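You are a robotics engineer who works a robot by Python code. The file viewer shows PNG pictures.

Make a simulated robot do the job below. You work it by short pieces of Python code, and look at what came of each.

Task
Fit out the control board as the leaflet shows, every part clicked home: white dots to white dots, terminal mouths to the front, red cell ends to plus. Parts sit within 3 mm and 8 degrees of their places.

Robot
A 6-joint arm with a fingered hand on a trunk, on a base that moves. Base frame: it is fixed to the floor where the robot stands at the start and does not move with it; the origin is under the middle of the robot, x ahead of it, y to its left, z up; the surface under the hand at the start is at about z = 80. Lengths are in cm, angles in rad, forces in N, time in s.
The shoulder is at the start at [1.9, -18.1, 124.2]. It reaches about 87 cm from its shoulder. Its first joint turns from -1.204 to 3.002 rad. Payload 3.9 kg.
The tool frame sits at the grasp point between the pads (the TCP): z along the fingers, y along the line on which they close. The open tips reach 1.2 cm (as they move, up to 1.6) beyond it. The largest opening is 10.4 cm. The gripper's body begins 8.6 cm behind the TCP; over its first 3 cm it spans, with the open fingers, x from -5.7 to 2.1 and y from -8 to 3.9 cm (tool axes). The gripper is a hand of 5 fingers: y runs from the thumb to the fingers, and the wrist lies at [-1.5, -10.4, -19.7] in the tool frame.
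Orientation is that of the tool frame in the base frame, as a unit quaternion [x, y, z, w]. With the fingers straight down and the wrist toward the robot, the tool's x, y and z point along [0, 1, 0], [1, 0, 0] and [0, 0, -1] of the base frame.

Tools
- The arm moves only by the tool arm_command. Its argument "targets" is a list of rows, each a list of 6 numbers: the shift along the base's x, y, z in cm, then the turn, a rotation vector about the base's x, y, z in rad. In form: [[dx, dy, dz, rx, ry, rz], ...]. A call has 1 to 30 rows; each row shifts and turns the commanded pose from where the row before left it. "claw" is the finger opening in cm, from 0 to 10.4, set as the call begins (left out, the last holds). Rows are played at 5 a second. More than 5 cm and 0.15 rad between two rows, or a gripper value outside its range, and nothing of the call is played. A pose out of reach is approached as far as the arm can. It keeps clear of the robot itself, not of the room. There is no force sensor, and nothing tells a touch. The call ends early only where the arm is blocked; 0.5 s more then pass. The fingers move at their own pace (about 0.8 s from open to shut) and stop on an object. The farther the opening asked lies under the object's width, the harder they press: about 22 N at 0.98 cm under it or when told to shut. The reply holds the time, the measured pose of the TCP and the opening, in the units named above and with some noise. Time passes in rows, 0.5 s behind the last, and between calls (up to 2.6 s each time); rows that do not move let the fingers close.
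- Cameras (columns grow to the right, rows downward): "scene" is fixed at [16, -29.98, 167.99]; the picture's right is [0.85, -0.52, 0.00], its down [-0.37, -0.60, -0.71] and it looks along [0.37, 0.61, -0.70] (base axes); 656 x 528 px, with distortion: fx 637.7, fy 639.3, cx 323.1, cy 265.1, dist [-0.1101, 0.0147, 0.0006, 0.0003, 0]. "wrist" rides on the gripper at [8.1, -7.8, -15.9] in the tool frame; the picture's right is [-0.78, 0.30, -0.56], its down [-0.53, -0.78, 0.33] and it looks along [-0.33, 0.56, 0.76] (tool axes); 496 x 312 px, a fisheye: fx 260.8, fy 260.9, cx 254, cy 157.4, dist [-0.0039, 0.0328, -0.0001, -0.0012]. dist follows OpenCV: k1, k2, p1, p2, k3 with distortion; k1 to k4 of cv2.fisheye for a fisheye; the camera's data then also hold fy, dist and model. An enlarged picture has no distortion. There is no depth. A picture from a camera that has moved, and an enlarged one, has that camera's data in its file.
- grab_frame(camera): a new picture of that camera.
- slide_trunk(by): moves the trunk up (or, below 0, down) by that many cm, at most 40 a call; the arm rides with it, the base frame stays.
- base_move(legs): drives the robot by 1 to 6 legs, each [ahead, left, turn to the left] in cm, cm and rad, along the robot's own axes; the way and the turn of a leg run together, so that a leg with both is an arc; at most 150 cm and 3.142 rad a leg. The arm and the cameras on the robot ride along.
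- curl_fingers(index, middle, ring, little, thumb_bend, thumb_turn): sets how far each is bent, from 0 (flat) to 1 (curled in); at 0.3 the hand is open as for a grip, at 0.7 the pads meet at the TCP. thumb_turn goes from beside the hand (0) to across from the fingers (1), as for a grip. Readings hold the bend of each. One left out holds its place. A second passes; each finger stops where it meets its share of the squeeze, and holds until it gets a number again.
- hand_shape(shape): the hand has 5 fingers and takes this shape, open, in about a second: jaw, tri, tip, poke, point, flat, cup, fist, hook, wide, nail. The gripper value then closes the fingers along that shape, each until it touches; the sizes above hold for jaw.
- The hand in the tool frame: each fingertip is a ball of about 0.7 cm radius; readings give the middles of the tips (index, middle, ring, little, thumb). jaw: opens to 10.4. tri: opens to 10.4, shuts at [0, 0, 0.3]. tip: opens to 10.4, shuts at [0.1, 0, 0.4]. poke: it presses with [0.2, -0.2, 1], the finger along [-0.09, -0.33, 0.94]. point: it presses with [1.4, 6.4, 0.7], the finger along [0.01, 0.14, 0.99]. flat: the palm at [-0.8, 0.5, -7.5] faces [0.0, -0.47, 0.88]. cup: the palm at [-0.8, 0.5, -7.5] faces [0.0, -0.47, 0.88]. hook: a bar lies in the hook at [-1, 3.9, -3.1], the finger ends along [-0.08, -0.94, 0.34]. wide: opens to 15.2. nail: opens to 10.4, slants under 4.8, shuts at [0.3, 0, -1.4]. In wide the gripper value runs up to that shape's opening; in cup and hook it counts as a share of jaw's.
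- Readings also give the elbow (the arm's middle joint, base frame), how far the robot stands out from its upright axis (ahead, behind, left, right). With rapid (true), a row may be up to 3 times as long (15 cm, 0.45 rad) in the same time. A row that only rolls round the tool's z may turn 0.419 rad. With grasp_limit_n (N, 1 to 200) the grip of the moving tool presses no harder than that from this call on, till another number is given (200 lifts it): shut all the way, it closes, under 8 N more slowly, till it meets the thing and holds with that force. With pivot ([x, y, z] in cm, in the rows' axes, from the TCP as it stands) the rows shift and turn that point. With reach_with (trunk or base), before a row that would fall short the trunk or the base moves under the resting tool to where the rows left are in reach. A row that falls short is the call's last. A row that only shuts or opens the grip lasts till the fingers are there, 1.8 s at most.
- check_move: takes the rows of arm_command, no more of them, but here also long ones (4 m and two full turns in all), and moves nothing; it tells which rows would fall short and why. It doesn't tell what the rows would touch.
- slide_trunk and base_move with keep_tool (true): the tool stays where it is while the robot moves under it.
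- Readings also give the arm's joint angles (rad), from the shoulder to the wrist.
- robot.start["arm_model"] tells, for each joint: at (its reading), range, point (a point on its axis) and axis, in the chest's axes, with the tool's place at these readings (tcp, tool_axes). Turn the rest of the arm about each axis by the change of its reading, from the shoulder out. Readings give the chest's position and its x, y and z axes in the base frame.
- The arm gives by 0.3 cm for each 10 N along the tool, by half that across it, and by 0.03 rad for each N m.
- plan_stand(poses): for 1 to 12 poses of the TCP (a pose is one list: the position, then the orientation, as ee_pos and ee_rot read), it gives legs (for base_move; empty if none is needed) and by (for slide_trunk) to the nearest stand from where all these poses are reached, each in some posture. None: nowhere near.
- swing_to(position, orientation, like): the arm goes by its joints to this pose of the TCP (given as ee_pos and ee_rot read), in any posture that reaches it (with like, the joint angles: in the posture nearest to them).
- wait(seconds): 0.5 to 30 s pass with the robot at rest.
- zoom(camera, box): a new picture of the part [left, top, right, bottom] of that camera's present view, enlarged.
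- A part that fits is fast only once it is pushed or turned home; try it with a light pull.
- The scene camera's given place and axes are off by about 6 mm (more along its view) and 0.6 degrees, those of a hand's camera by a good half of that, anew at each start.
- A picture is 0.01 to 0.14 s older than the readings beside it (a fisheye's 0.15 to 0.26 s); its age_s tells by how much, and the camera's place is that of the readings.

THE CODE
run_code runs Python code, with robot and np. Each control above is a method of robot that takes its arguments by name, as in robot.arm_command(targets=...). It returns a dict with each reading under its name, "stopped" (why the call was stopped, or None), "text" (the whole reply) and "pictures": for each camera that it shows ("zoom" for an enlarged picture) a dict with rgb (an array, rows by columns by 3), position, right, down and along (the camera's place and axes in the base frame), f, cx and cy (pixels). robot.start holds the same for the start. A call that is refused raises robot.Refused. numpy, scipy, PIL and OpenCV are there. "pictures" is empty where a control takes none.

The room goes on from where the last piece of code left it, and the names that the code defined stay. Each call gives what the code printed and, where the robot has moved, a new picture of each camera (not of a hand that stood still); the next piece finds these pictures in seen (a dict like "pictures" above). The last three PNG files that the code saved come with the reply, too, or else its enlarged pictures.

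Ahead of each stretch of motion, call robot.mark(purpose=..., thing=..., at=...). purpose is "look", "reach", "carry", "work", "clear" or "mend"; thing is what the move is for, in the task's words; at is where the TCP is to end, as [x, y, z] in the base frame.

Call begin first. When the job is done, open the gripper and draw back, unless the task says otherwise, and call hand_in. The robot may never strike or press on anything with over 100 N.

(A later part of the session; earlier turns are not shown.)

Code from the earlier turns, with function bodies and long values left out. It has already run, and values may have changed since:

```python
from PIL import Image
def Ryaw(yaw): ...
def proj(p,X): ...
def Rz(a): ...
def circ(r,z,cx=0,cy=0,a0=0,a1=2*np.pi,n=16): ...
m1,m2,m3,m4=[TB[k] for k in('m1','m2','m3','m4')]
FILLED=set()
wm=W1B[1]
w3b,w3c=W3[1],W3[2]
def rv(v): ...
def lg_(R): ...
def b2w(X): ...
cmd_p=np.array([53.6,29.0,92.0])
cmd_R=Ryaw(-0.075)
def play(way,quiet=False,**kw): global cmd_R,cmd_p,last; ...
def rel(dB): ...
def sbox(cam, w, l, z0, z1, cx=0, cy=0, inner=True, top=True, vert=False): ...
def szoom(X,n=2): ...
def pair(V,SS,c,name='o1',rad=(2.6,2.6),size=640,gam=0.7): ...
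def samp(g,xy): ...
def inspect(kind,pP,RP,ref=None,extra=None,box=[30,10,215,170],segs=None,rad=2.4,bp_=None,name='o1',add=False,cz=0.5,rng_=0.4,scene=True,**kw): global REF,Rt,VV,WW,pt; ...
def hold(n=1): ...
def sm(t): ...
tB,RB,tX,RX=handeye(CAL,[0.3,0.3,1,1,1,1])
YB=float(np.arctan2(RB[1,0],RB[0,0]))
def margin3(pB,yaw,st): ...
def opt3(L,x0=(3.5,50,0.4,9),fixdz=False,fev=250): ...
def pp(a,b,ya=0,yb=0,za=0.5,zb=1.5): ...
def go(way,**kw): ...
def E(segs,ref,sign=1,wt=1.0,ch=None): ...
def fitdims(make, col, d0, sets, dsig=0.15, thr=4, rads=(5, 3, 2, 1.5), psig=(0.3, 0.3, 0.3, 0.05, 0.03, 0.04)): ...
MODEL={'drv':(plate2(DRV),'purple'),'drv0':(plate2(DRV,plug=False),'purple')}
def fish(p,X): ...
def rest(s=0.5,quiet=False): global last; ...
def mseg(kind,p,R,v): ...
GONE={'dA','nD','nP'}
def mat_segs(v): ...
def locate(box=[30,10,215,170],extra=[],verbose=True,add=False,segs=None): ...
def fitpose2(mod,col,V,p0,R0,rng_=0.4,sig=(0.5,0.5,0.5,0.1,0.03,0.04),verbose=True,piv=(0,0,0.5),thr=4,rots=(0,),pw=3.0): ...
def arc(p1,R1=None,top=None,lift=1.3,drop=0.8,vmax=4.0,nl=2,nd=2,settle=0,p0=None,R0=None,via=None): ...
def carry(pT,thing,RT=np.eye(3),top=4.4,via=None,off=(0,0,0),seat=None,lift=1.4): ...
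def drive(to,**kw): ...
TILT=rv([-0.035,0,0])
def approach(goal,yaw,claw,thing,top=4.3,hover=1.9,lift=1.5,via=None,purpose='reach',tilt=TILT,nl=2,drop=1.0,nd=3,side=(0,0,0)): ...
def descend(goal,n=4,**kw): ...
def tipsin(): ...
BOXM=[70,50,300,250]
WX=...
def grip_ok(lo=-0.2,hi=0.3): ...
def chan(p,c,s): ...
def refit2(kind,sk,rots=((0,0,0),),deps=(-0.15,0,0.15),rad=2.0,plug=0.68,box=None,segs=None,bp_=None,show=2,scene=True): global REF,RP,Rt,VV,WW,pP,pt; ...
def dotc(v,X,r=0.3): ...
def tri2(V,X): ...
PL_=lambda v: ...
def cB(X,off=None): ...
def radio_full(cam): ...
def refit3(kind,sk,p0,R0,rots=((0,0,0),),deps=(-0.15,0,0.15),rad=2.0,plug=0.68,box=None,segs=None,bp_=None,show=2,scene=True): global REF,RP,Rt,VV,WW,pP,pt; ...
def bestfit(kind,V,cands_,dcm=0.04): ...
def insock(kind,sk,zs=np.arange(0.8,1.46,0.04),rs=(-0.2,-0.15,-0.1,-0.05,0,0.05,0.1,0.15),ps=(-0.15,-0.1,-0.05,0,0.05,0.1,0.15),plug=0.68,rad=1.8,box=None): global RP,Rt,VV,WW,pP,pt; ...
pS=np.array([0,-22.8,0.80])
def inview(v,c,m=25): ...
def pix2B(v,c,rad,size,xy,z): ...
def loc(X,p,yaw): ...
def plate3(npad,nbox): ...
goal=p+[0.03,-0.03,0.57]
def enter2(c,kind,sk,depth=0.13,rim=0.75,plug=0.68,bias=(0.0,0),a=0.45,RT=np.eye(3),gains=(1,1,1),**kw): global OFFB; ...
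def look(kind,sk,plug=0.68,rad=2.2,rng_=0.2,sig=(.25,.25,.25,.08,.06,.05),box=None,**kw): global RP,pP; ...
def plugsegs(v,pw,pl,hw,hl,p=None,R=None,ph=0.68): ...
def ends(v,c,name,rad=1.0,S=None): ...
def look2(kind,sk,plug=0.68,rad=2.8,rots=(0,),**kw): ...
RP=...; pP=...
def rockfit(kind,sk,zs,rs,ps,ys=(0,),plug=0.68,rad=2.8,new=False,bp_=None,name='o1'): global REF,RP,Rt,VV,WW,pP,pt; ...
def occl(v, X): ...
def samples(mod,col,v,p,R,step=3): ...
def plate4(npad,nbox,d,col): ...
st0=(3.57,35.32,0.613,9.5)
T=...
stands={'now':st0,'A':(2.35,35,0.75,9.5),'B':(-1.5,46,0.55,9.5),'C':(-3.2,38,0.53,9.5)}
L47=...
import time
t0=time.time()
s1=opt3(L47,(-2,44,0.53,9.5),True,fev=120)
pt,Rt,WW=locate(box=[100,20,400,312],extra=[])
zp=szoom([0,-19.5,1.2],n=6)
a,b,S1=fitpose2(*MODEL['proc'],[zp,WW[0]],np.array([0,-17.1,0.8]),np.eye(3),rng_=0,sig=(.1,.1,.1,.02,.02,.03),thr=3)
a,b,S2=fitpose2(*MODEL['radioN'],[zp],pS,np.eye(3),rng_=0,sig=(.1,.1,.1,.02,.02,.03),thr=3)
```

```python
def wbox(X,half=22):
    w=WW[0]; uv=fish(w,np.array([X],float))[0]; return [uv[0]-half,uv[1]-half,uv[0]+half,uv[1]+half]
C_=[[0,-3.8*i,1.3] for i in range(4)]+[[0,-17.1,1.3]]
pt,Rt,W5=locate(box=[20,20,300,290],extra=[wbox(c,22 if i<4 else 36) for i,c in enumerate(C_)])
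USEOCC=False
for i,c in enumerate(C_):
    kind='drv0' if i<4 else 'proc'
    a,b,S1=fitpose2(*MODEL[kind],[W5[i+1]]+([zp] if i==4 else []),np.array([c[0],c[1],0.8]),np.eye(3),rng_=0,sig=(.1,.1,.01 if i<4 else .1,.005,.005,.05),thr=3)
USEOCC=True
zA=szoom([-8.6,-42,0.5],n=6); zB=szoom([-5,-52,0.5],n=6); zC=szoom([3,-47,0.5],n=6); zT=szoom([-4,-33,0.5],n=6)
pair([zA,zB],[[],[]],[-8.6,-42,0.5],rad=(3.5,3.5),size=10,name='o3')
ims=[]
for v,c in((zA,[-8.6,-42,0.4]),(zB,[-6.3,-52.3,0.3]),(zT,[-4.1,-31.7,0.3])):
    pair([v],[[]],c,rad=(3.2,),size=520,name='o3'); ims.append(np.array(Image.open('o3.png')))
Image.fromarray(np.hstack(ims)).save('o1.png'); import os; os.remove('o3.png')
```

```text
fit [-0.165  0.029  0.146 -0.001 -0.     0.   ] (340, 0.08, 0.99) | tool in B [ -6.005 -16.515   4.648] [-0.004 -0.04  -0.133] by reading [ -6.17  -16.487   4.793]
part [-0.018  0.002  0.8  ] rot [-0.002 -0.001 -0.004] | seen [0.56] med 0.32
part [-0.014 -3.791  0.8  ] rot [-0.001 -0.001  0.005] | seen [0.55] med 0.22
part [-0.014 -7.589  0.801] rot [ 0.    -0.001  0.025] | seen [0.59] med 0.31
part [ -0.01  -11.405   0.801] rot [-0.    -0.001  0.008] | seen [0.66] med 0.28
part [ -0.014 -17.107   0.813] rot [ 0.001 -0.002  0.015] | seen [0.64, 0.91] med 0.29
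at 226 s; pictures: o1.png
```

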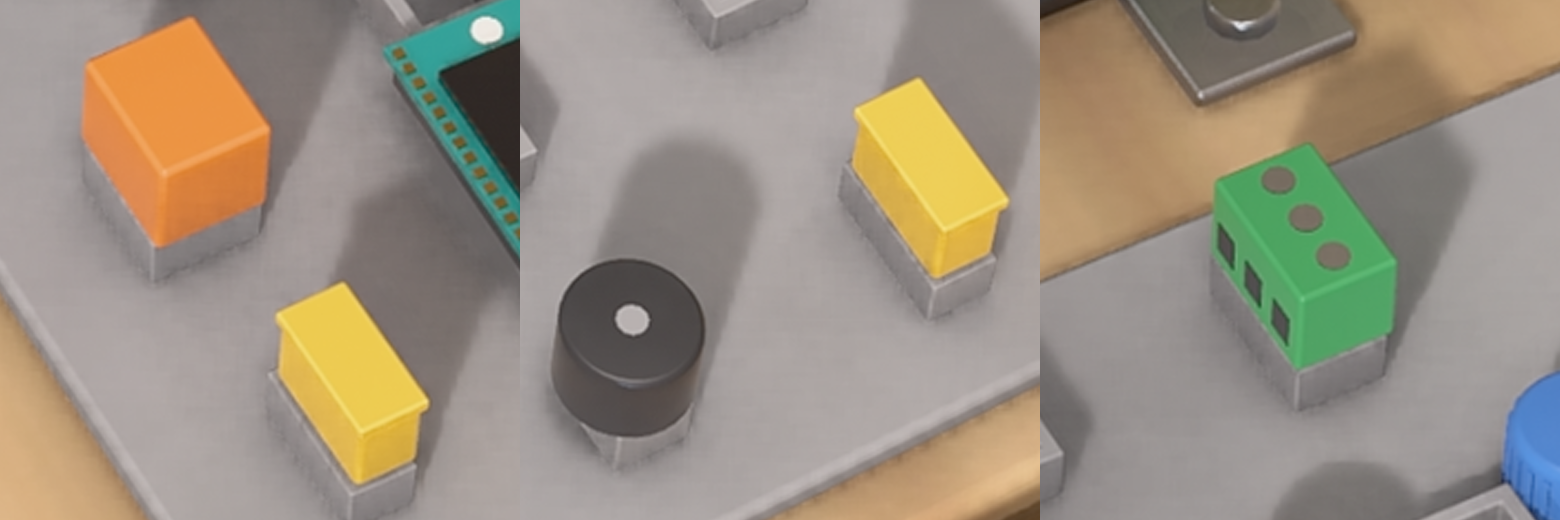

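```python
def relay_m(d):
    w,l,hh=d
    return lambda cam:E(sbox(cam,w,l,0,hh,inner=False,vert=True),(0,0,hh/2))
def fuse_m(d):
    w,l,hh,bw,bl,ct=d
    def f(cam):
        cap=sbox(cam,w,l,hh-ct,hh,inner=False,vert=True); cap=[s for s in cap if s[:,2].max()>hh-1e-6]
        body=[s for s in sbox(cam,bw,bl,0,hh-ct-0.2,inner=False,top=False,vert=True)]
        return E(cap,(0,0,hh-0.3))+E(body,(0,0,hh/2))
    return f
def term_m(d):
    w,l,hh,sy,sr=d
    def f(cam):
        S=E(sbox(cam,w,l,0,hh,inner=False,vert=True),(0,0,hh/2))
        for y in(-sy,0,sy): S+=E(circ(sr,hh+0.02,0,y,n=8),(0,y,hh+0.02),-1,1.5)
        return S
    return f
def cylE(cam,r,z0,z1,n=10):
    a=np.arctan2(cam[1],cam[0]); S=circ(r,z1,0,0,a+np.pi/2,a+3*np.pi/2,n)+circ(r,z0,0,0,a-np.pi/2,a+np.pi/2,n)
    for s in(-1,1): x,y=r*np.cos(a+s*np.pi/2),r*np.sin(a+s*np.pi/2); S.append(np.array([[x,y,z0],[x,y,z1]]))
    return S
def buz_m(d):
    r,hh,dr=d
    return lambda cam:E(cylE(cam,r,0,hh),(0,0,hh/2))+E(circ(dr,hh+0.02,n=10),(0,0,hh+0.02),-1,3)
ALLV=[m1,m2,m3,m4,wm,w3b,w3c,zA,zB,zC,zT]+[WX[i] for i in(1,2,3,4)]
def vs_for(c): return [v for v in ALLV if all(inview(v,np.array(c)+o,4) for o in([1.1,1.2,1],[-1.1,-1.2,-0.5],[1.1,-1.2,1],[-1.1,1.2,-0.5]))]
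USEOCC=False
def fitblk(kind,make,col,d0,names,thr=4):
    sets=[(vs_for([*c,0.3]),np.array([*c,-0.26]),np.eye(3)) for n,c in names]; print(kind,[len(s[0]) for s in sets])
    d,ps=fitdims(make,col,d0,sets,dsig=0.1,thr=thr,rads=(3,2,2,1.5),psig=(0.1,0.1,0.01,0.003,0.003,0.02))
    MODEL[kind]=(make(d),col)
    for (n,c),p_,s in zip(names,ps,sets): PB[n]=(kind,)+p_
    return d,sets
PB={}
dRel,s1_=fitblk('relay',relay_m,'orange',[1.56,1.95,1.53],[('rA',(-8.62,-39.915)),('rB',(0.38,-42.586))])
dFus,s2_=fitblk('fuse',fuse_m,'yellow',[0.975,1.975,1.245,0.8,1.8,0.12],[('fA',(-8.619,-44.059)),('fB',(-4.118,-52.224))])
dTer,s3_=fitblk('term',term_m,'green',[1.37,2.15,1.33,0.68,0.22],[('tA',(-4.1,-31.72)),('tB',(4.889,-50.93))])
dBuz,s4_=fitblk('buz',buz_m,'black',[0.875,1.17,0.2],[('buz',(-8.61,-52.45))])
USEOCC=True
ims=[]
for n,s in(('rA',s1_[0]),('fA',s2_[0]),('tB',s3_[1]),('buz',s4_[0])):
    k,p,R=PB[n]; V=[v for v in s[0] if np.linalg.norm(v['position']-p)>40][-1:]+([v for v in s[0] if np.linalg.norm(v['position']-p)<40] or s[0])[-1:]
    pair(V,[[mseg(k,p,R,v)] for v in V],p+[0,0,0.5],rad=(2,2),size=380,name='o1'); im=np.array(Image.open('o1.png')); ims.append(np.vstack([im[:,:380],im[:,380:]]))
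Image.fromarray(np.hstack(ims)).save('o1.png')
```

```text
relay [3, 3]
dims [1.54  1.93  1.546]
  pose [ -8.615 -39.907  -0.265] [-0.     0.001 -0.   ]
  pose [  0.385 -42.578  -0.262] [ 0. -0.  0.]
fuse [3, 4]
dims [0.956 1.944 1.278 0.829 1.828 0.12 ]
  pose [ -8.62  -44.062  -0.265] [-0.    -0.    -0.004]
  pose [ -4.117 -52.222  -0.26 ] [-0.     0.     0.002]
term [4, 3]
Traceback (most recent call last):
  File "code160", line 37, in <module>
    dTer,s3_=fitblk('term',term_m,'green',[1.37,2.15,1.33,0.68,0.22],[('tA',(-4.1,-31.72)),('tB',(4.889,-50.93))])
             ~~~~~~^^^^^^^^^^^^^^^^^^^^^^^^^^^^^^^^^^^^^^^^^^^^^^^^^^^^^^^^^^^^^^^^^^^^^^^^^^^^^^^^^^^^^^^^^^^^^^^
  File "code160", line 30, in fitblk
    d,ps=fitdims(make,col,d0,sets,dsig=0.1,thr=thr,rads=(3,2,2,1.5),psig=(0.1,0.1,0.01,0.003,0.003,0.02))
         ~~~~~~~^^^^^^^^^^^^^^^^^^^^^^^^^^^^^^^^^^^^^^^^^^^^^^^^^^^^^^^^^^^^^^^^^^^^^^^^^^^^^^^^^^^^^^^^^
  File "code50", line 26, in fitdims
    x=least_squares(res,x,loss='cauchy',f_scale=max(0.7,rad/3),max_nfev=12).x
      ~~~~~~~~~~~~~^^^^^^^^^^^^^^^^^^^^^^^^^^^^^^^^^^^^^^^^^^^^^^^^^^^^^^^^
  File "code50", line 24, in res
    r.append(np.sum((proj(v,(S[I,0]*(1-T)+S[I,1]*T)@R.T+p)-Q)*N,1)*W)
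                             ~^^^^^
IndexError: arrays used as indices must be of integer (or boolean) type
at 226 s; pictures: none, as the robot has not moved
```

```python
def vs_for(c): 
    V=[v for v in ALLV if all(inview(v,np.array(c)+o,4) for o in([1.1,1.2,1],[-1.1,-1.2,-0.5],[1.1,-1.2,1],[-1.1,1.2,-0.5]))]
    return [v for v in V if FCOL is None or samp(chan(v,FCOL,1.0),proj(v,np.array([c[0]+0.45,c[1]+0.3,1.05])))[0]>12]
USEOCC=False
FCOL='green'; dTer,s3_=fitblk('term',term_m,'green',[1.37,2.15,1.33,0.68,0.22],[('tA',(-4.1,-31.72)),('tB',(4.889,-50.93))])
FCOL=None; dBuz,s4_=fitblk('buz',buz_m,'black',[0.875,1.17,0.2],[('buz',(-8.61,-52.45))])
USEOCC=True
ims=[]
for n,s in(('rA',s1_[0]),('fA',s2_[0]),('tB',s3_[1]),('buz',s4_[0])):
    k,p,R=PB[n]; V=[v for v in s[0] if np.linalg.norm(v['position']-p)>40][-1:]+([v for v in s[0] if np.linalg.norm(v['position']-p)<40] or s[0])[-1:]
    pair(V,[[mseg(k,p,R,v)] for v in V],p+[0,0,0.5],rad=(2,2),size=380,name='o1'); im=np.array(Image.open('o1.png')); ims.append(np.vstack([im[:,:380],im[:,380:]]))
Image.fromarray(np.hstack(ims)).save('o1.png')
```

```text
term [3, 3]
dims [1.339 2.143 1.371 0.679 0.231]
  pose [ -4.102 -31.719  -0.304] [0.    0.002 0.001]
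  pose [  4.887 -50.936  -0.272] [-0.001  0.001  0.001]
buz [2]
dims [0.881 1.214 0.207]
  pose [ -8.631 -52.479  -0.26 ] [-0.     0.001  0.   ]
at 226 s; pictures: o1.png
```

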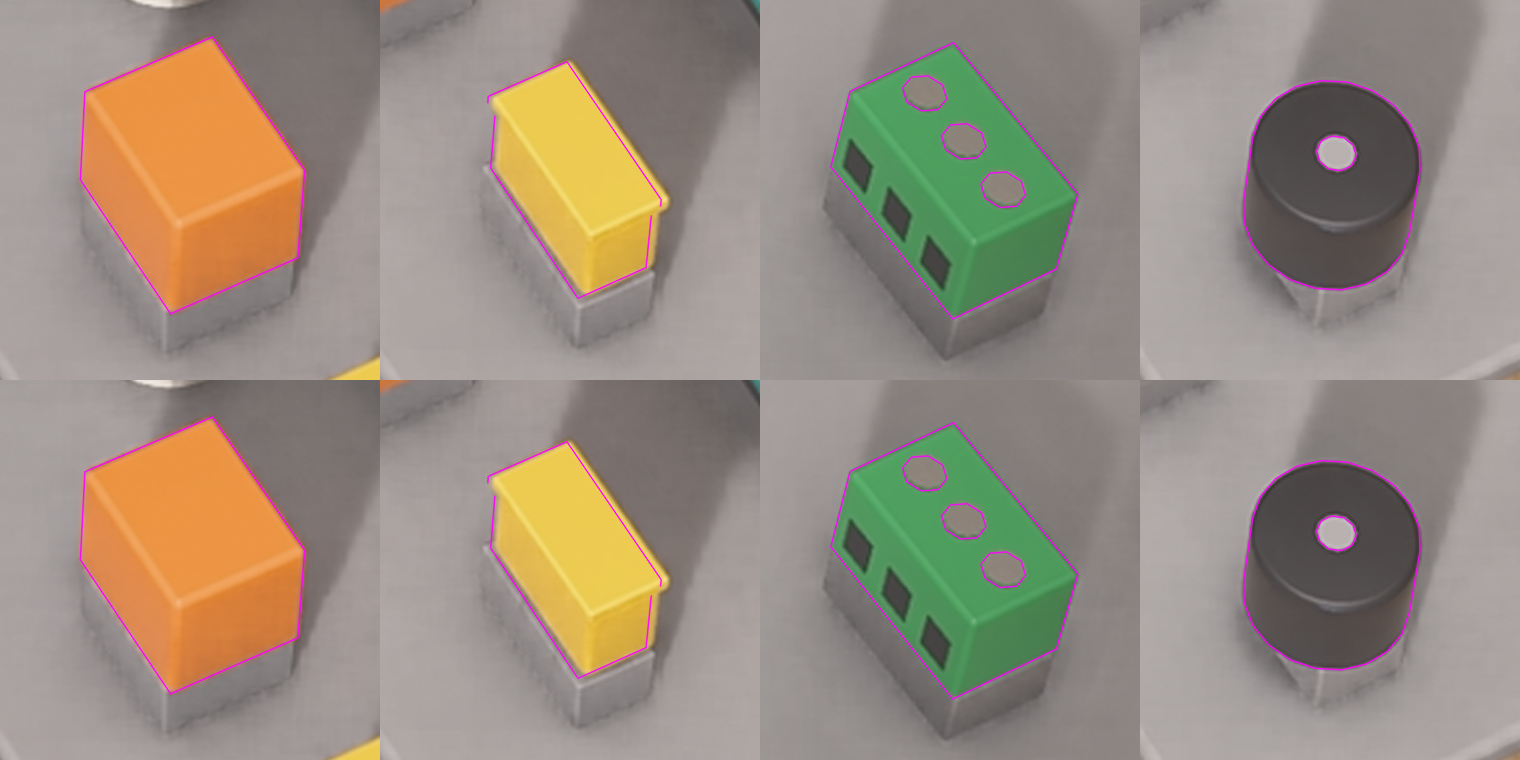

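```python
print('vision-cmd',pt-RB.T@(cmd_p-tB))
def pick_blk(n,thing,claw,hz=0.85,yaw=0,top=4.3,off=(-0.08,-0.05,0),hover=1.6,lift=1.5,nl=2,box=None,segs=None,via=None):
    global pP,RP,goal
    k,p,R=PB[n]; goal=p+[0.03,0,hz+0.34]
    approach(goal+off,yaw,claw,thing,top=top,hover=hover,lift=lift,nl=nl,via=via)
    pP,RP=inspect(k,p,R,box=box or BOXM,segs=segs or mat_segs,rng_=0.1,rad=2.8,sig=(.1,.1,.02,.02,.02,.03),thr=4,cz=1.0,bp_=[205,165,285,250]); tipsin(); print('vision-cmd',pt-RB.T@(cmd_p-tB))
    goal=pP+Rz(yaw)@[0.03,0,0]+[0,0,hz+0.34]
    return goal
goal=pick_blk('rA','relay',2.3,nl=0,top=4.7,off=(-0.15,0.1,0.05))
```

```text
vision-cmd [ 0.27  -0.352 -0.096]
t 229.4 ee [53.04 20.56 84.34] ee-cmd [-0.003 -0.195  0.074] [ 0.005 -0.003  0.005] w 2.23 tips [0.02, 1.81, 0.42] [-0.01, -1.86, 0.3]
fit [-0.061 -0.101  0.09   0.001  0.     0.001] (448, 0.21, 0.8) | tool in B [ -8.662 -39.902   2.559] [ 0.004 -0.039  0.003] by reading [ -8.723 -40.002   2.649]
part [ -8.599 -39.897  -0.265] rot [0.005 0.003 0.002] | seen [0.95, 0.99] med 0.29
in tool [-0.007 -0.047  2.824] [ 0.001  0.042 -0.002]
tips in part [[1.75, 0.03, 2.48], [-1.92, -0.0, 2.45]] w 2.23
vision-cmd [ 0.073 -0.094 -0.016]
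at 229 s; pictures: scene, wrist, o1.png
```

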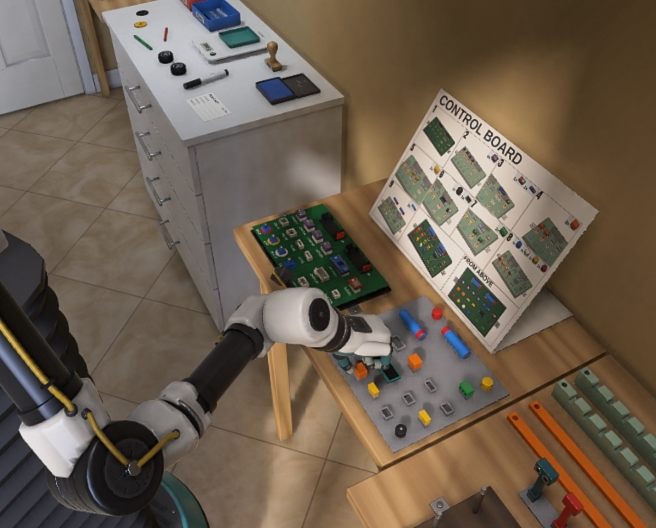

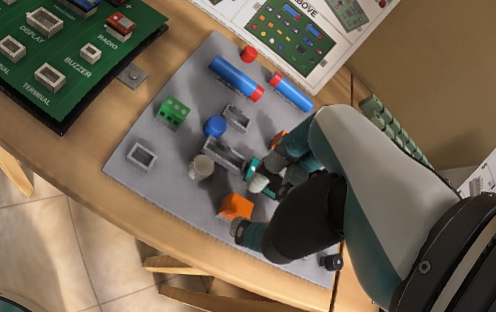

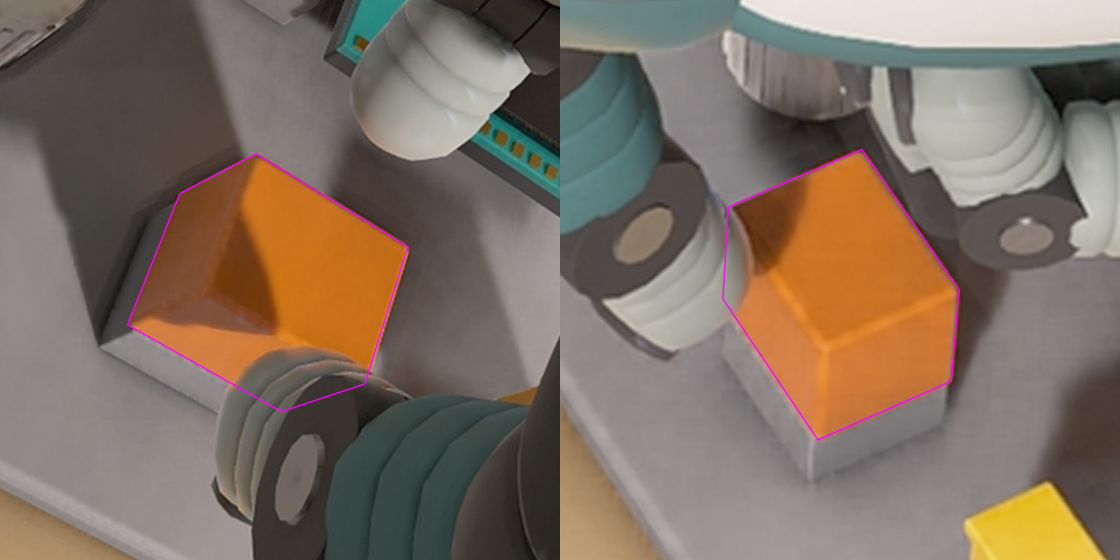

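```python
def grip_blk(n,claw,force=18,box=None,segs=None,scene=True):
    global pP,RP
    k=PB[n][0]; p,R=pP.copy(),RP.copy()
    descend(goal,n=4,claw=claw,quiet=True)
    play(hold(1),claw=0,grasp_limit_n=force,quiet=True); rest()
    pP,RP=inspect(k,p,R,box=box or BOXM,segs=segs or mat_segs,rng_=0.1,scene=scene,rad=2.2,sig=(.15,.15,.12,.06,.06,.06),thr=4); tipsin(); print('tool',pt)
grip_blk('rA',2.3)
```

```text
t 232.7 ee [53.32 20.51 82.46] ee-cmd [ 0.185 -0.243 -0.172] [ 0.005 -0.006  0.005] w 0.94 tips [0.08, 1.13, 0.37] [0.07, -1.45, 0.26]
fit [ 0.129 -0.046 -0.084  0.002  0.     0.002] (455, 0.2, 0.8) | tool in B [ -8.568 -39.985   0.853] [ 0.003 -0.041  0.003] by reading [ -8.439 -40.031   0.769]
part [ -8.643 -39.869  -0.246] rot [ 0.017 -0.004  0.033] | seen [0.94, 0.58] med 0.29
in tool [ 0.113 -0.12   1.095] [0.014 0.037 0.03 ]
tips in part [[1.22, -0.06, 0.77], [-1.36, 0.01, 0.79]] w 0.94
tool [ -8.568 -39.985   0.853]
at 233 s; pictures: scene, wrist, o1.png
```

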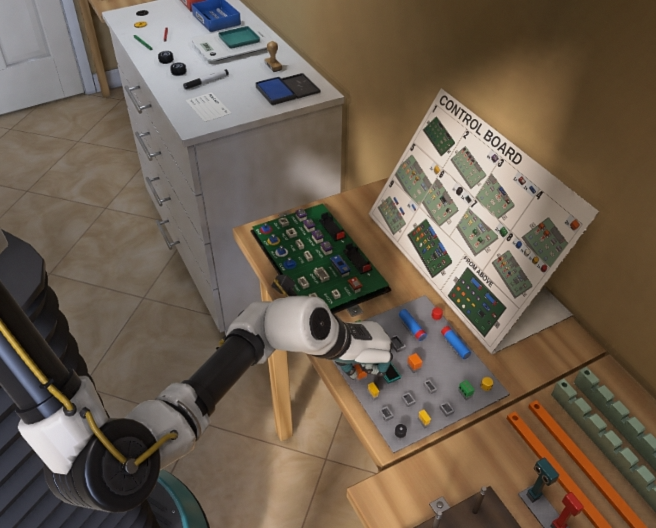

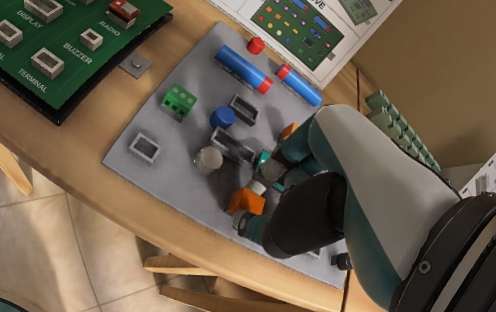

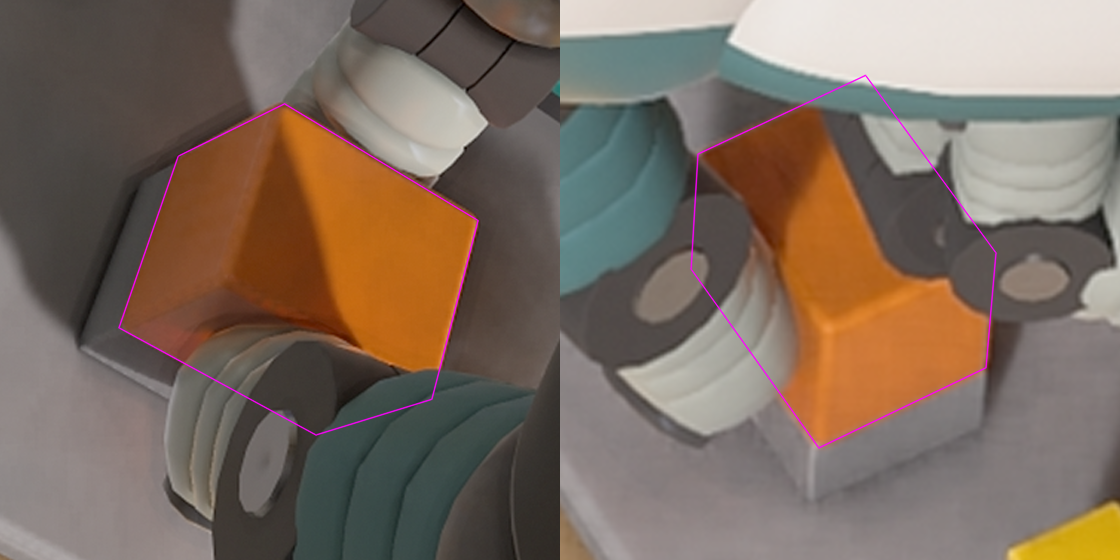

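```python
GONE.add('rA'); OFFB=np.array([0.22,-0.05,-0.04])
carry([-4,0,1.85],'relay',off=-OFFB,top=4.5)
BOXQ=[40,30,330,300]
look('relay','rel1',box=[150,100,420,312])
```

```text
t 237.5 ee [60.83 59.88 84.76] ee-cmd [ 0.159 -0.163  0.069] [ 0.003  0.007 -0.004] w 0.94 tips [0.08, 1.13, 0.37] [0.04, -1.34, 0.34]
fit [-0.279 -0.027  0.077 -0.     0.    -0.   ] (140, 0.13, 0.97) | tool in B [-3.694 -0.173  2.983] [-0.011 -0.031 -0.033] by reading [-3.973 -0.2    3.06 ]
part [-3.777 -0.059  1.893] rot [ 0.001  0.008 -0.012] | seen [0.94, 1.0] med 0.27
in tool [ 0.123 -0.121  1.086] [0.012 0.038 0.021]
tips in part [[1.22, -0.06, 0.76], [-1.25, -0.05, 0.7]] w 0.94
tip [-3.783 -0.058  1.213] vision-cmd [ 0.45  -0.123 -0.007]
at 238 s; pictures: scene, wrist, o1.png
```

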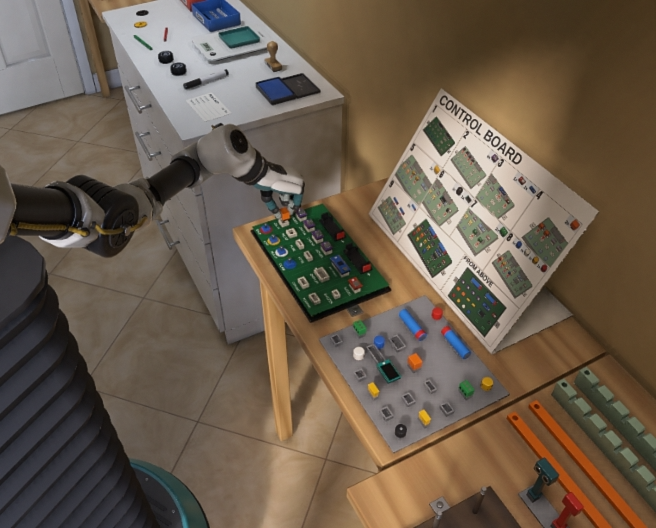

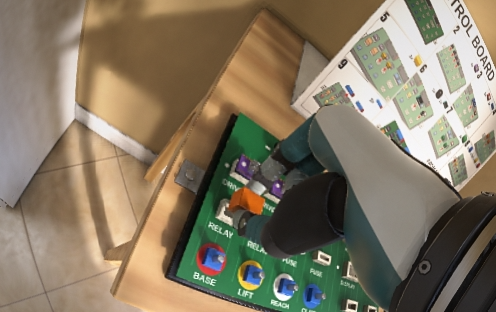

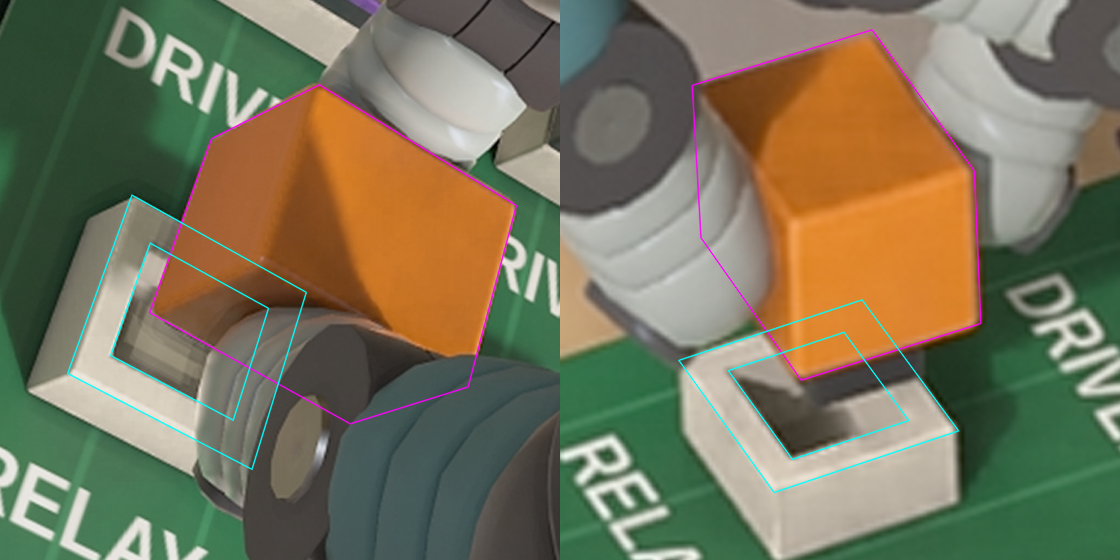

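```python
OFFB=np.array([0.43,-0.11,-0.02]); BOXR=[150,100,420,312]
robot.mark(purpose='work',thing='relay',at=b2w([-4,0,1.9]).round(1).tolist())
enter2((-4,0),'relay','rel1',depth=0.3,box=BOXR)
```

```text
fit [-0.197  0.039  0.125 -0.     0.    -0.002] (113, 0.1, 0.96) | tool in B [-3.858 -0.075  2.385] [-0.014 -0.042 -0.021] by reading [-4.055 -0.036  2.51 ]
part [-3.967  0.037  1.356] rot [-0.023  0.009 -0.007] | seen [0.98, 1.0] med 0.23
in tool [ 0.123 -0.155  1.022] [-0.01   0.051  0.014]
tips in part [[1.25, -0.07, 0.72], [-1.21, -0.04, 0.67]] w 0.95
tip [-3.973  0.021  0.676] vision-cmd [ 0.505 -0.079  0.15 ]
at 239 s; pictures: scene, wrist, o1.png
```

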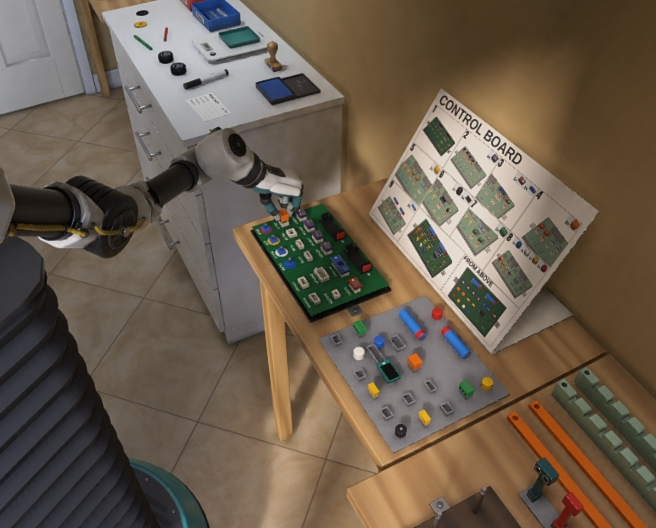

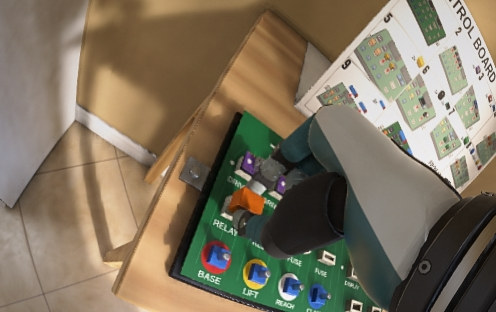

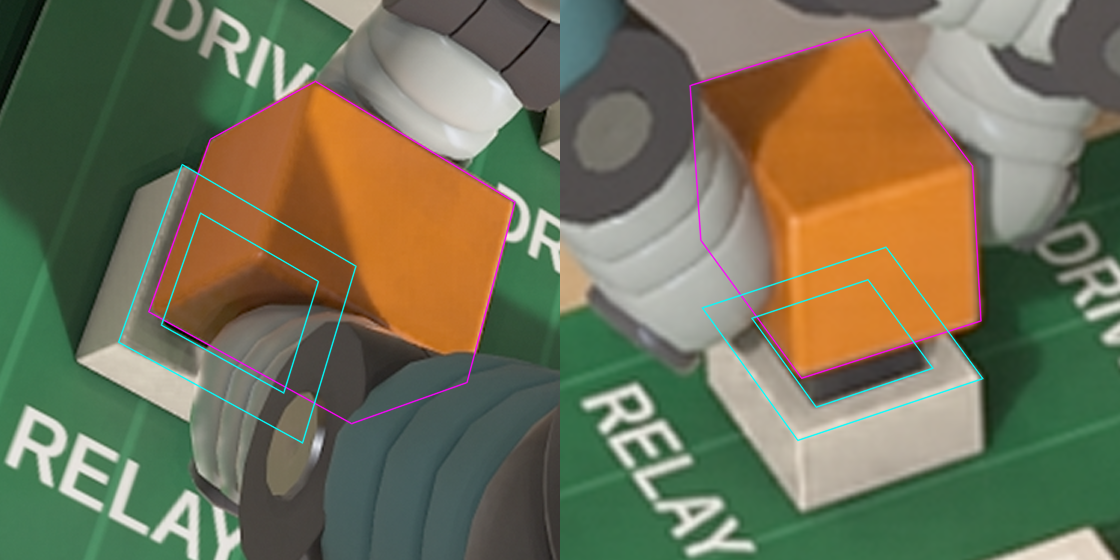

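```python
def push(dz,d=(0,0),n=3):
    go([(rel([d[0]*min(1,2*i/n),d[1]*min(1,2*i/n),-dz*i/n]),cmd_R) for i in range(1,n+1)],quiet=True); rest(quiet=True)
push(0.92,(-0.05,-0.03),n=4)
REF=(Rt.T@(np.array([-4,0,0.85])-(pt+[0,0,-0.6])),Rt.T)
look('relay','rel1',box=BOXR,rng_=0.3)
```

```text
fit [-0.209  0.086  0.108 -0.001  0.     0.   ] (94, 0.13, 0.97) | tool in B [-3.876 -0.124  1.741] [-0.013 -0.048 -0.02 ] by reading [-4.085 -0.039  1.85 ]
part [-3.998  0.011  0.806] rot [-0.003 -0.016 -0.003] | seen [0.97, 1.0] med 0.21
in tool [ 0.144 -0.169  0.927] [0.01  0.032 0.017]
tips in part [[1.28, -0.08, 0.6], [-1.26, -0.02, 0.73]] w 1.18
tip [-3.987  0.009  0.126] vision-cmd [ 0.537 -0.098  0.426]
at 241 s; pictures: scene, wrist, o1.png
```

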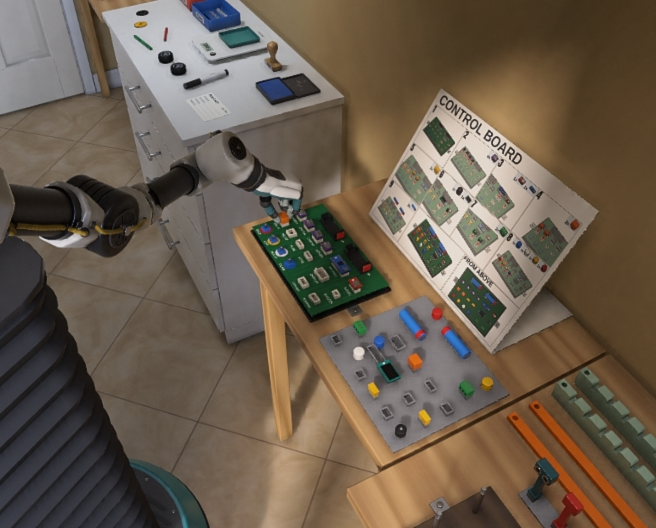

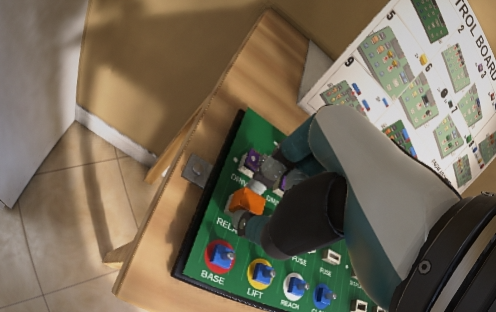

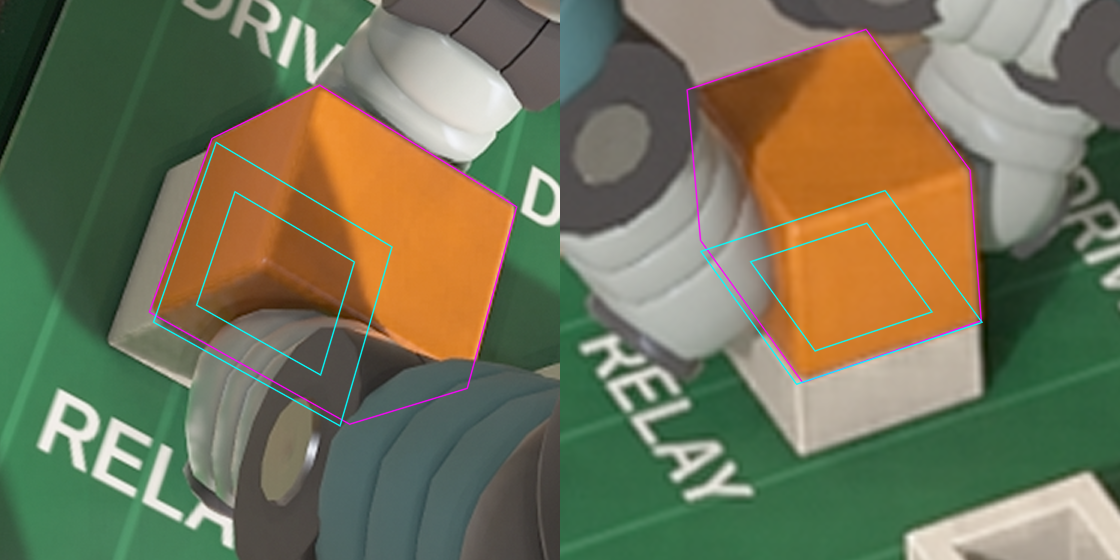

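```python
go([(rel([-0.05,0,0.4]),cmd_R),(rel([-0.08,0,0.68]),cmd_R)],quiet=True); rest(quiet=True)
REF=(Rt.T@(np.array([-4,0,0.85])-(pt+[0,0,0.2])),Rt.T)
look('relay','rel1',box=BOXR,rng_=0.2)
```

```text
fit [-0.199  0.062  0.118 -0.001  0.     0.   ] (95, 0.12, 0.98) | tool in B [-3.931 -0.164  1.802] [-0.015 -0.044 -0.02 ] by reading [-4.13  -0.103  1.92 ]
part [-3.998  0.007  0.801] rot [-0.001 -0.019 -0.013] | seen [0.97, 1.0] med 0.24
in tool [ 0.184 -0.114  0.994] [0.014 0.025 0.007]
tips in part [[1.23, -0.1, 0.66], [-1.2, -0.01, 0.76]] w 1.19
tip [-3.986  0.006  0.121] vision-cmd [ 0.561 -0.138 -0.193]
at 242 s; pictures: scene, wrist, o1.png
```

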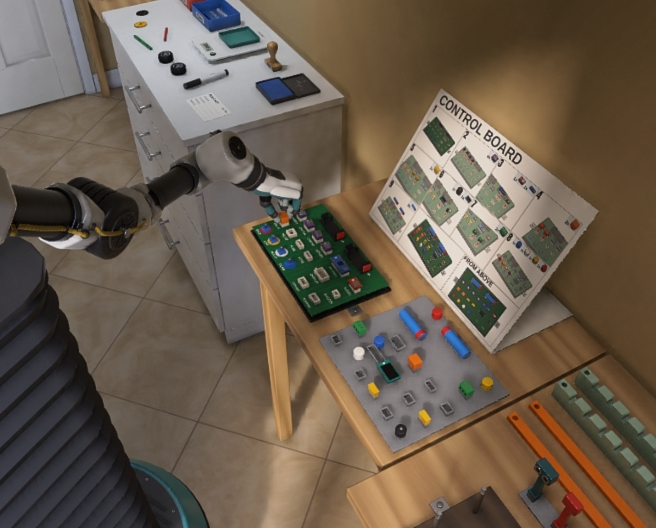

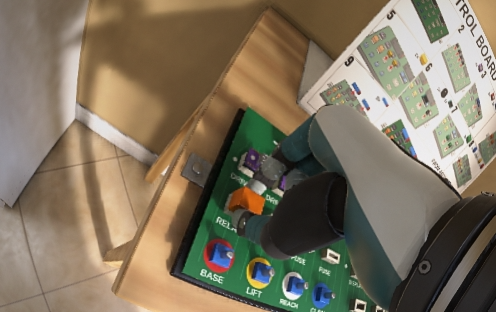

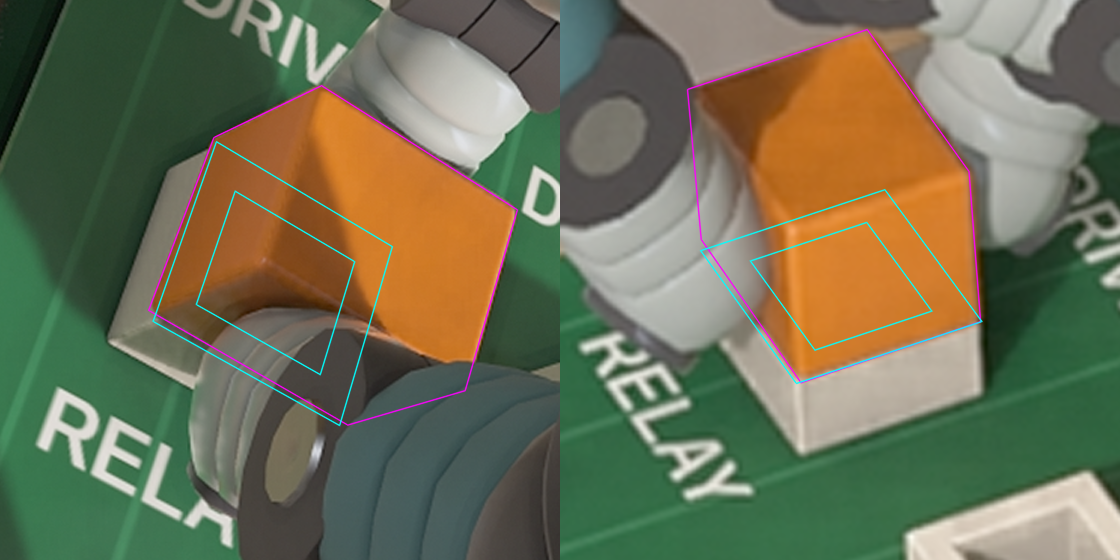

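```python
FILLED.add('rel1')
def approach(goal,yaw,claw,thing,top=4.3,hover=1.9,lift=1.5,via=None,purpose='reach',tilt=TILT,nl=2,drop=1.0,nd=3,side=(0,0,0)):
    goal=np.array(goal,float)
    robot.mark(purpose=purpose,thing=thing,at=b2w(goal).round(1).tolist())
    way=arc(b2w(goal+[0,0,hover]),Ryaw(YB+yaw)@tilt,top=tB[2]+top,lift=lift,drop=drop,nd=nd,nl=nl,via=via)
    r=go(hold(PRE)+way,claw=claw,quiet=True); rest()
PRE=1
goal=pick_blk('rB','relay',2.3,top=4.5,lift=1.8,off=(-0.08,0.1,0.02))
```

```text
t 247.3 ee [61.92 17.1  84.3 ] ee-cmd [ 0.039 -0.297  0.065] [-0.001  0.004 -0.003] w 2.33 tips [-0.03, 1.82, 0.44] [0.1, -1.97, 0.32]
fit [ 0.012 -0.048 -0.029  0.002  0.002 -0.   ] (736, 0.33, 0.8) | tool in B [  0.384 -42.723   2.642] [-0.004 -0.033 -0.002] by reading [  0.396 -42.771   2.612]
part [  0.406 -42.507  -0.263] rot [ 0.     0.002 -0.   ] | seen [0.86, 0.99] med 0.19
in tool [ 0.226 -0.076  2.902] [0.004 0.035 0.002]
tips in part [[1.81, -0.25, 2.53], [-1.98, -0.11, 2.51]] w 2.33
vision-cmd [ 0.05  -0.245  0.094]
at 247 s; pictures: scene, wrist, o1.png
```

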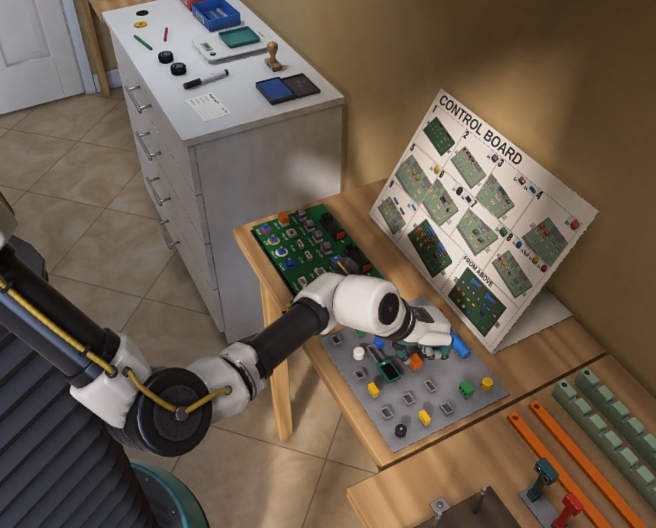

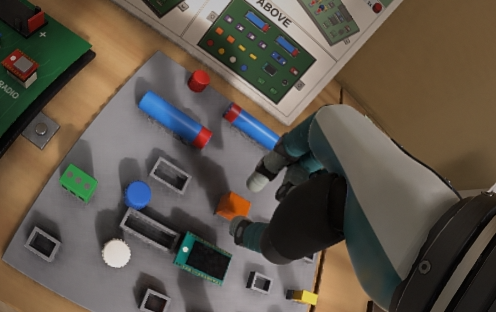

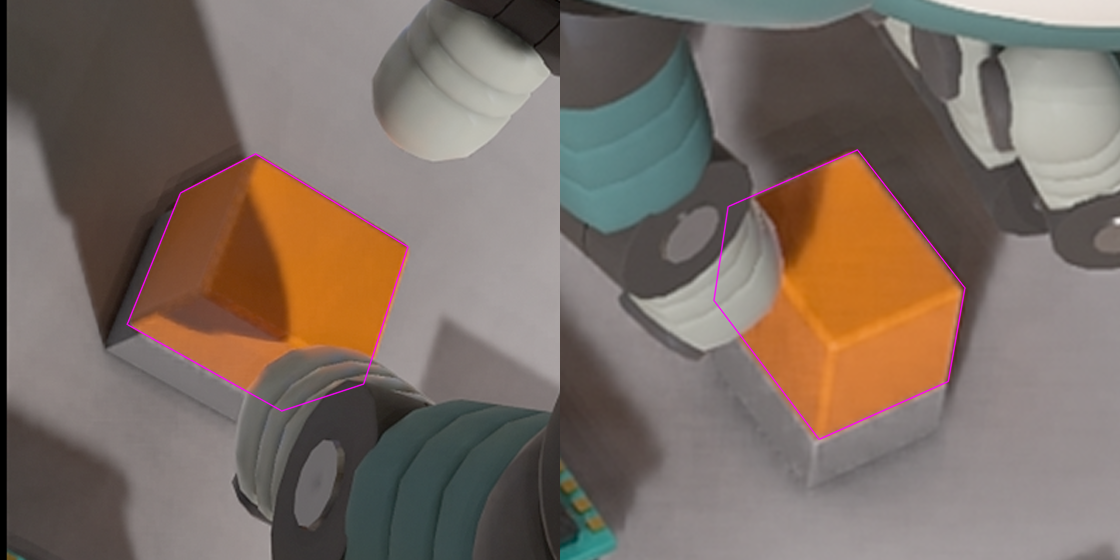

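```python
goal=goal+[0.05,-0.05,0.03]
grip_blk('rB',2.3); grip_ok(0.55,1.1); assert np.linalg.norm(lg_(RP))<0.09
GONE.add('rB'); OFFB=np.array([0.45,-0.11,-0.02])
carry([-4,-3.8,1.8],'relay',off=-OFFB,top=4.5)
look('relay','rel2',box=BOXR)
```

```text
t 250.4 ee [62.03 17.45 82.44] ee-cmd [ 0.035 -0.105 -0.111] [-0.001  0.004 -0.003] w 0.89 tips [0.16, 1.1, 0.4] [-0.14, -1.3, 0.36]
fit [ 0.062  0.039 -0.056  0.003  0.002 -0.001] (753, 0.33, 0.82) | tool in B [  0.418 -42.453   0.808] [-0.005 -0.034 -0.001] by reading [  0.48  -42.414   0.752]
part [  0.37  -42.504  -0.186] rot [0.033 0.009 0.041] | seen [0.82, 0.66] med 0.37
in tool [-0.046 -0.082  0.992] [0.038 0.042 0.042]
tips in part [[1.16, 0.18, 0.63], [-1.25, -0.02, 0.58]] w 0.89
tool [  0.418 -42.453   0.808]
t 255.3 ee [60.3  56.21 84.52] ee-cmd [ 0.165 -0.306  0.009] [0.006 0.001 0.003] w 0.88 tips [0.16, 1.1, 0.4] [0.12, -1.28, 0.27]
fit [-0.139 -0.057  0.127 -0.001  0.    -0.   ] (162, 0.1, 0.97) | tool in B [-4.081 -3.843  2.693] [-0.032 -0.041 -0.039] by reading [-4.22  -3.9    2.821]
part [-4.135 -3.808  1.776] rot [-0.006 -0.014 -0.044] | seen [0.99, 1.0] med 0.23
in tool [ 0.062 -0.094  0.913] [ 0.025  0.028 -0.005]
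tips in part [[1.18, 0.12, 0.54], [-1.2, 0.07, 0.61]] w 0.88
tip [-4.126 -3.812  1.096] vision-cmd [ 0.327 -0.235 -0.119]
at 255 s; pictures: scene, wrist, o1.png
```

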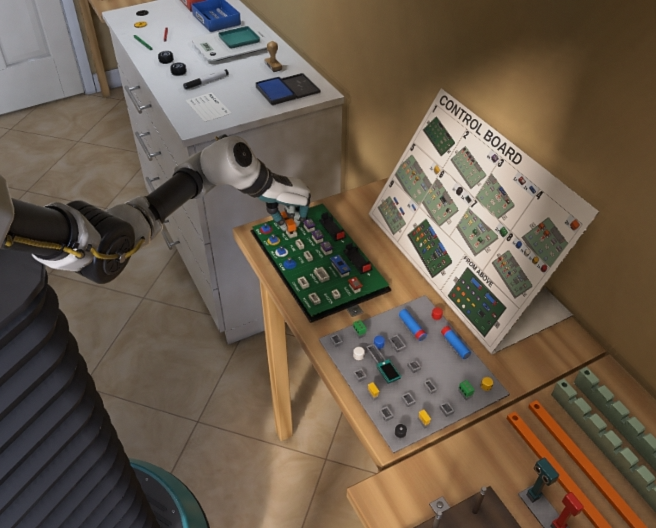

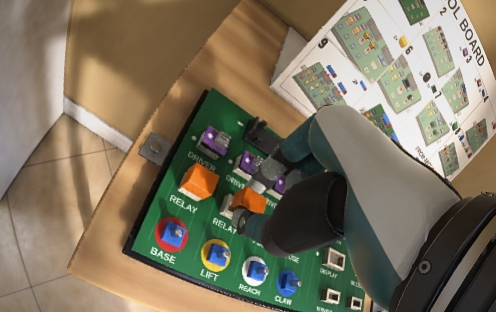

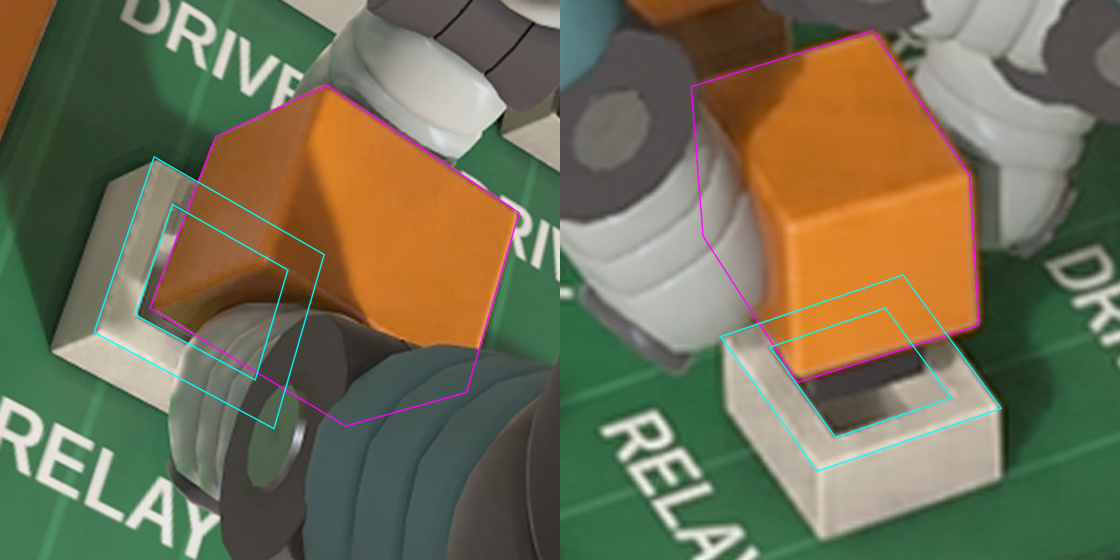

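```python
robot.mark(purpose='work',thing='relay',at=b2w([-4,-3.8,1.7]).round(1).tolist())
OFFB=np.array([0.42,-0.14,-0.04])
enter2((-4,-3.8),'relay','rel2',depth=0.3,box=BOXR,a=0.5)
```

```text
fit [-0.259  0.061  0.116 -0.001  0.    -0.001] (170, 0.11, 0.96) | tool in B [-3.928 -3.858  2.245] [-0.027 -0.033  0.003] by reading [-4.187 -3.798  2.361]
part [-3.993 -3.79   1.382] rot [-0.006 -0.009 -0.03 ] | seen [0.97, 1.0] med 0.19
in tool [ 0.092 -0.093  0.858] [ 0.02   0.024 -0.032]
tips in part [[1.28, 0.04, 0.44], [-1.2, 0.0, 0.56]] w 0.89
tip [-3.987 -3.794  0.702] vision-cmd [ 0.377 -0.207  0.118]
at 257 s; pictures: scene, wrist, o1.png
```

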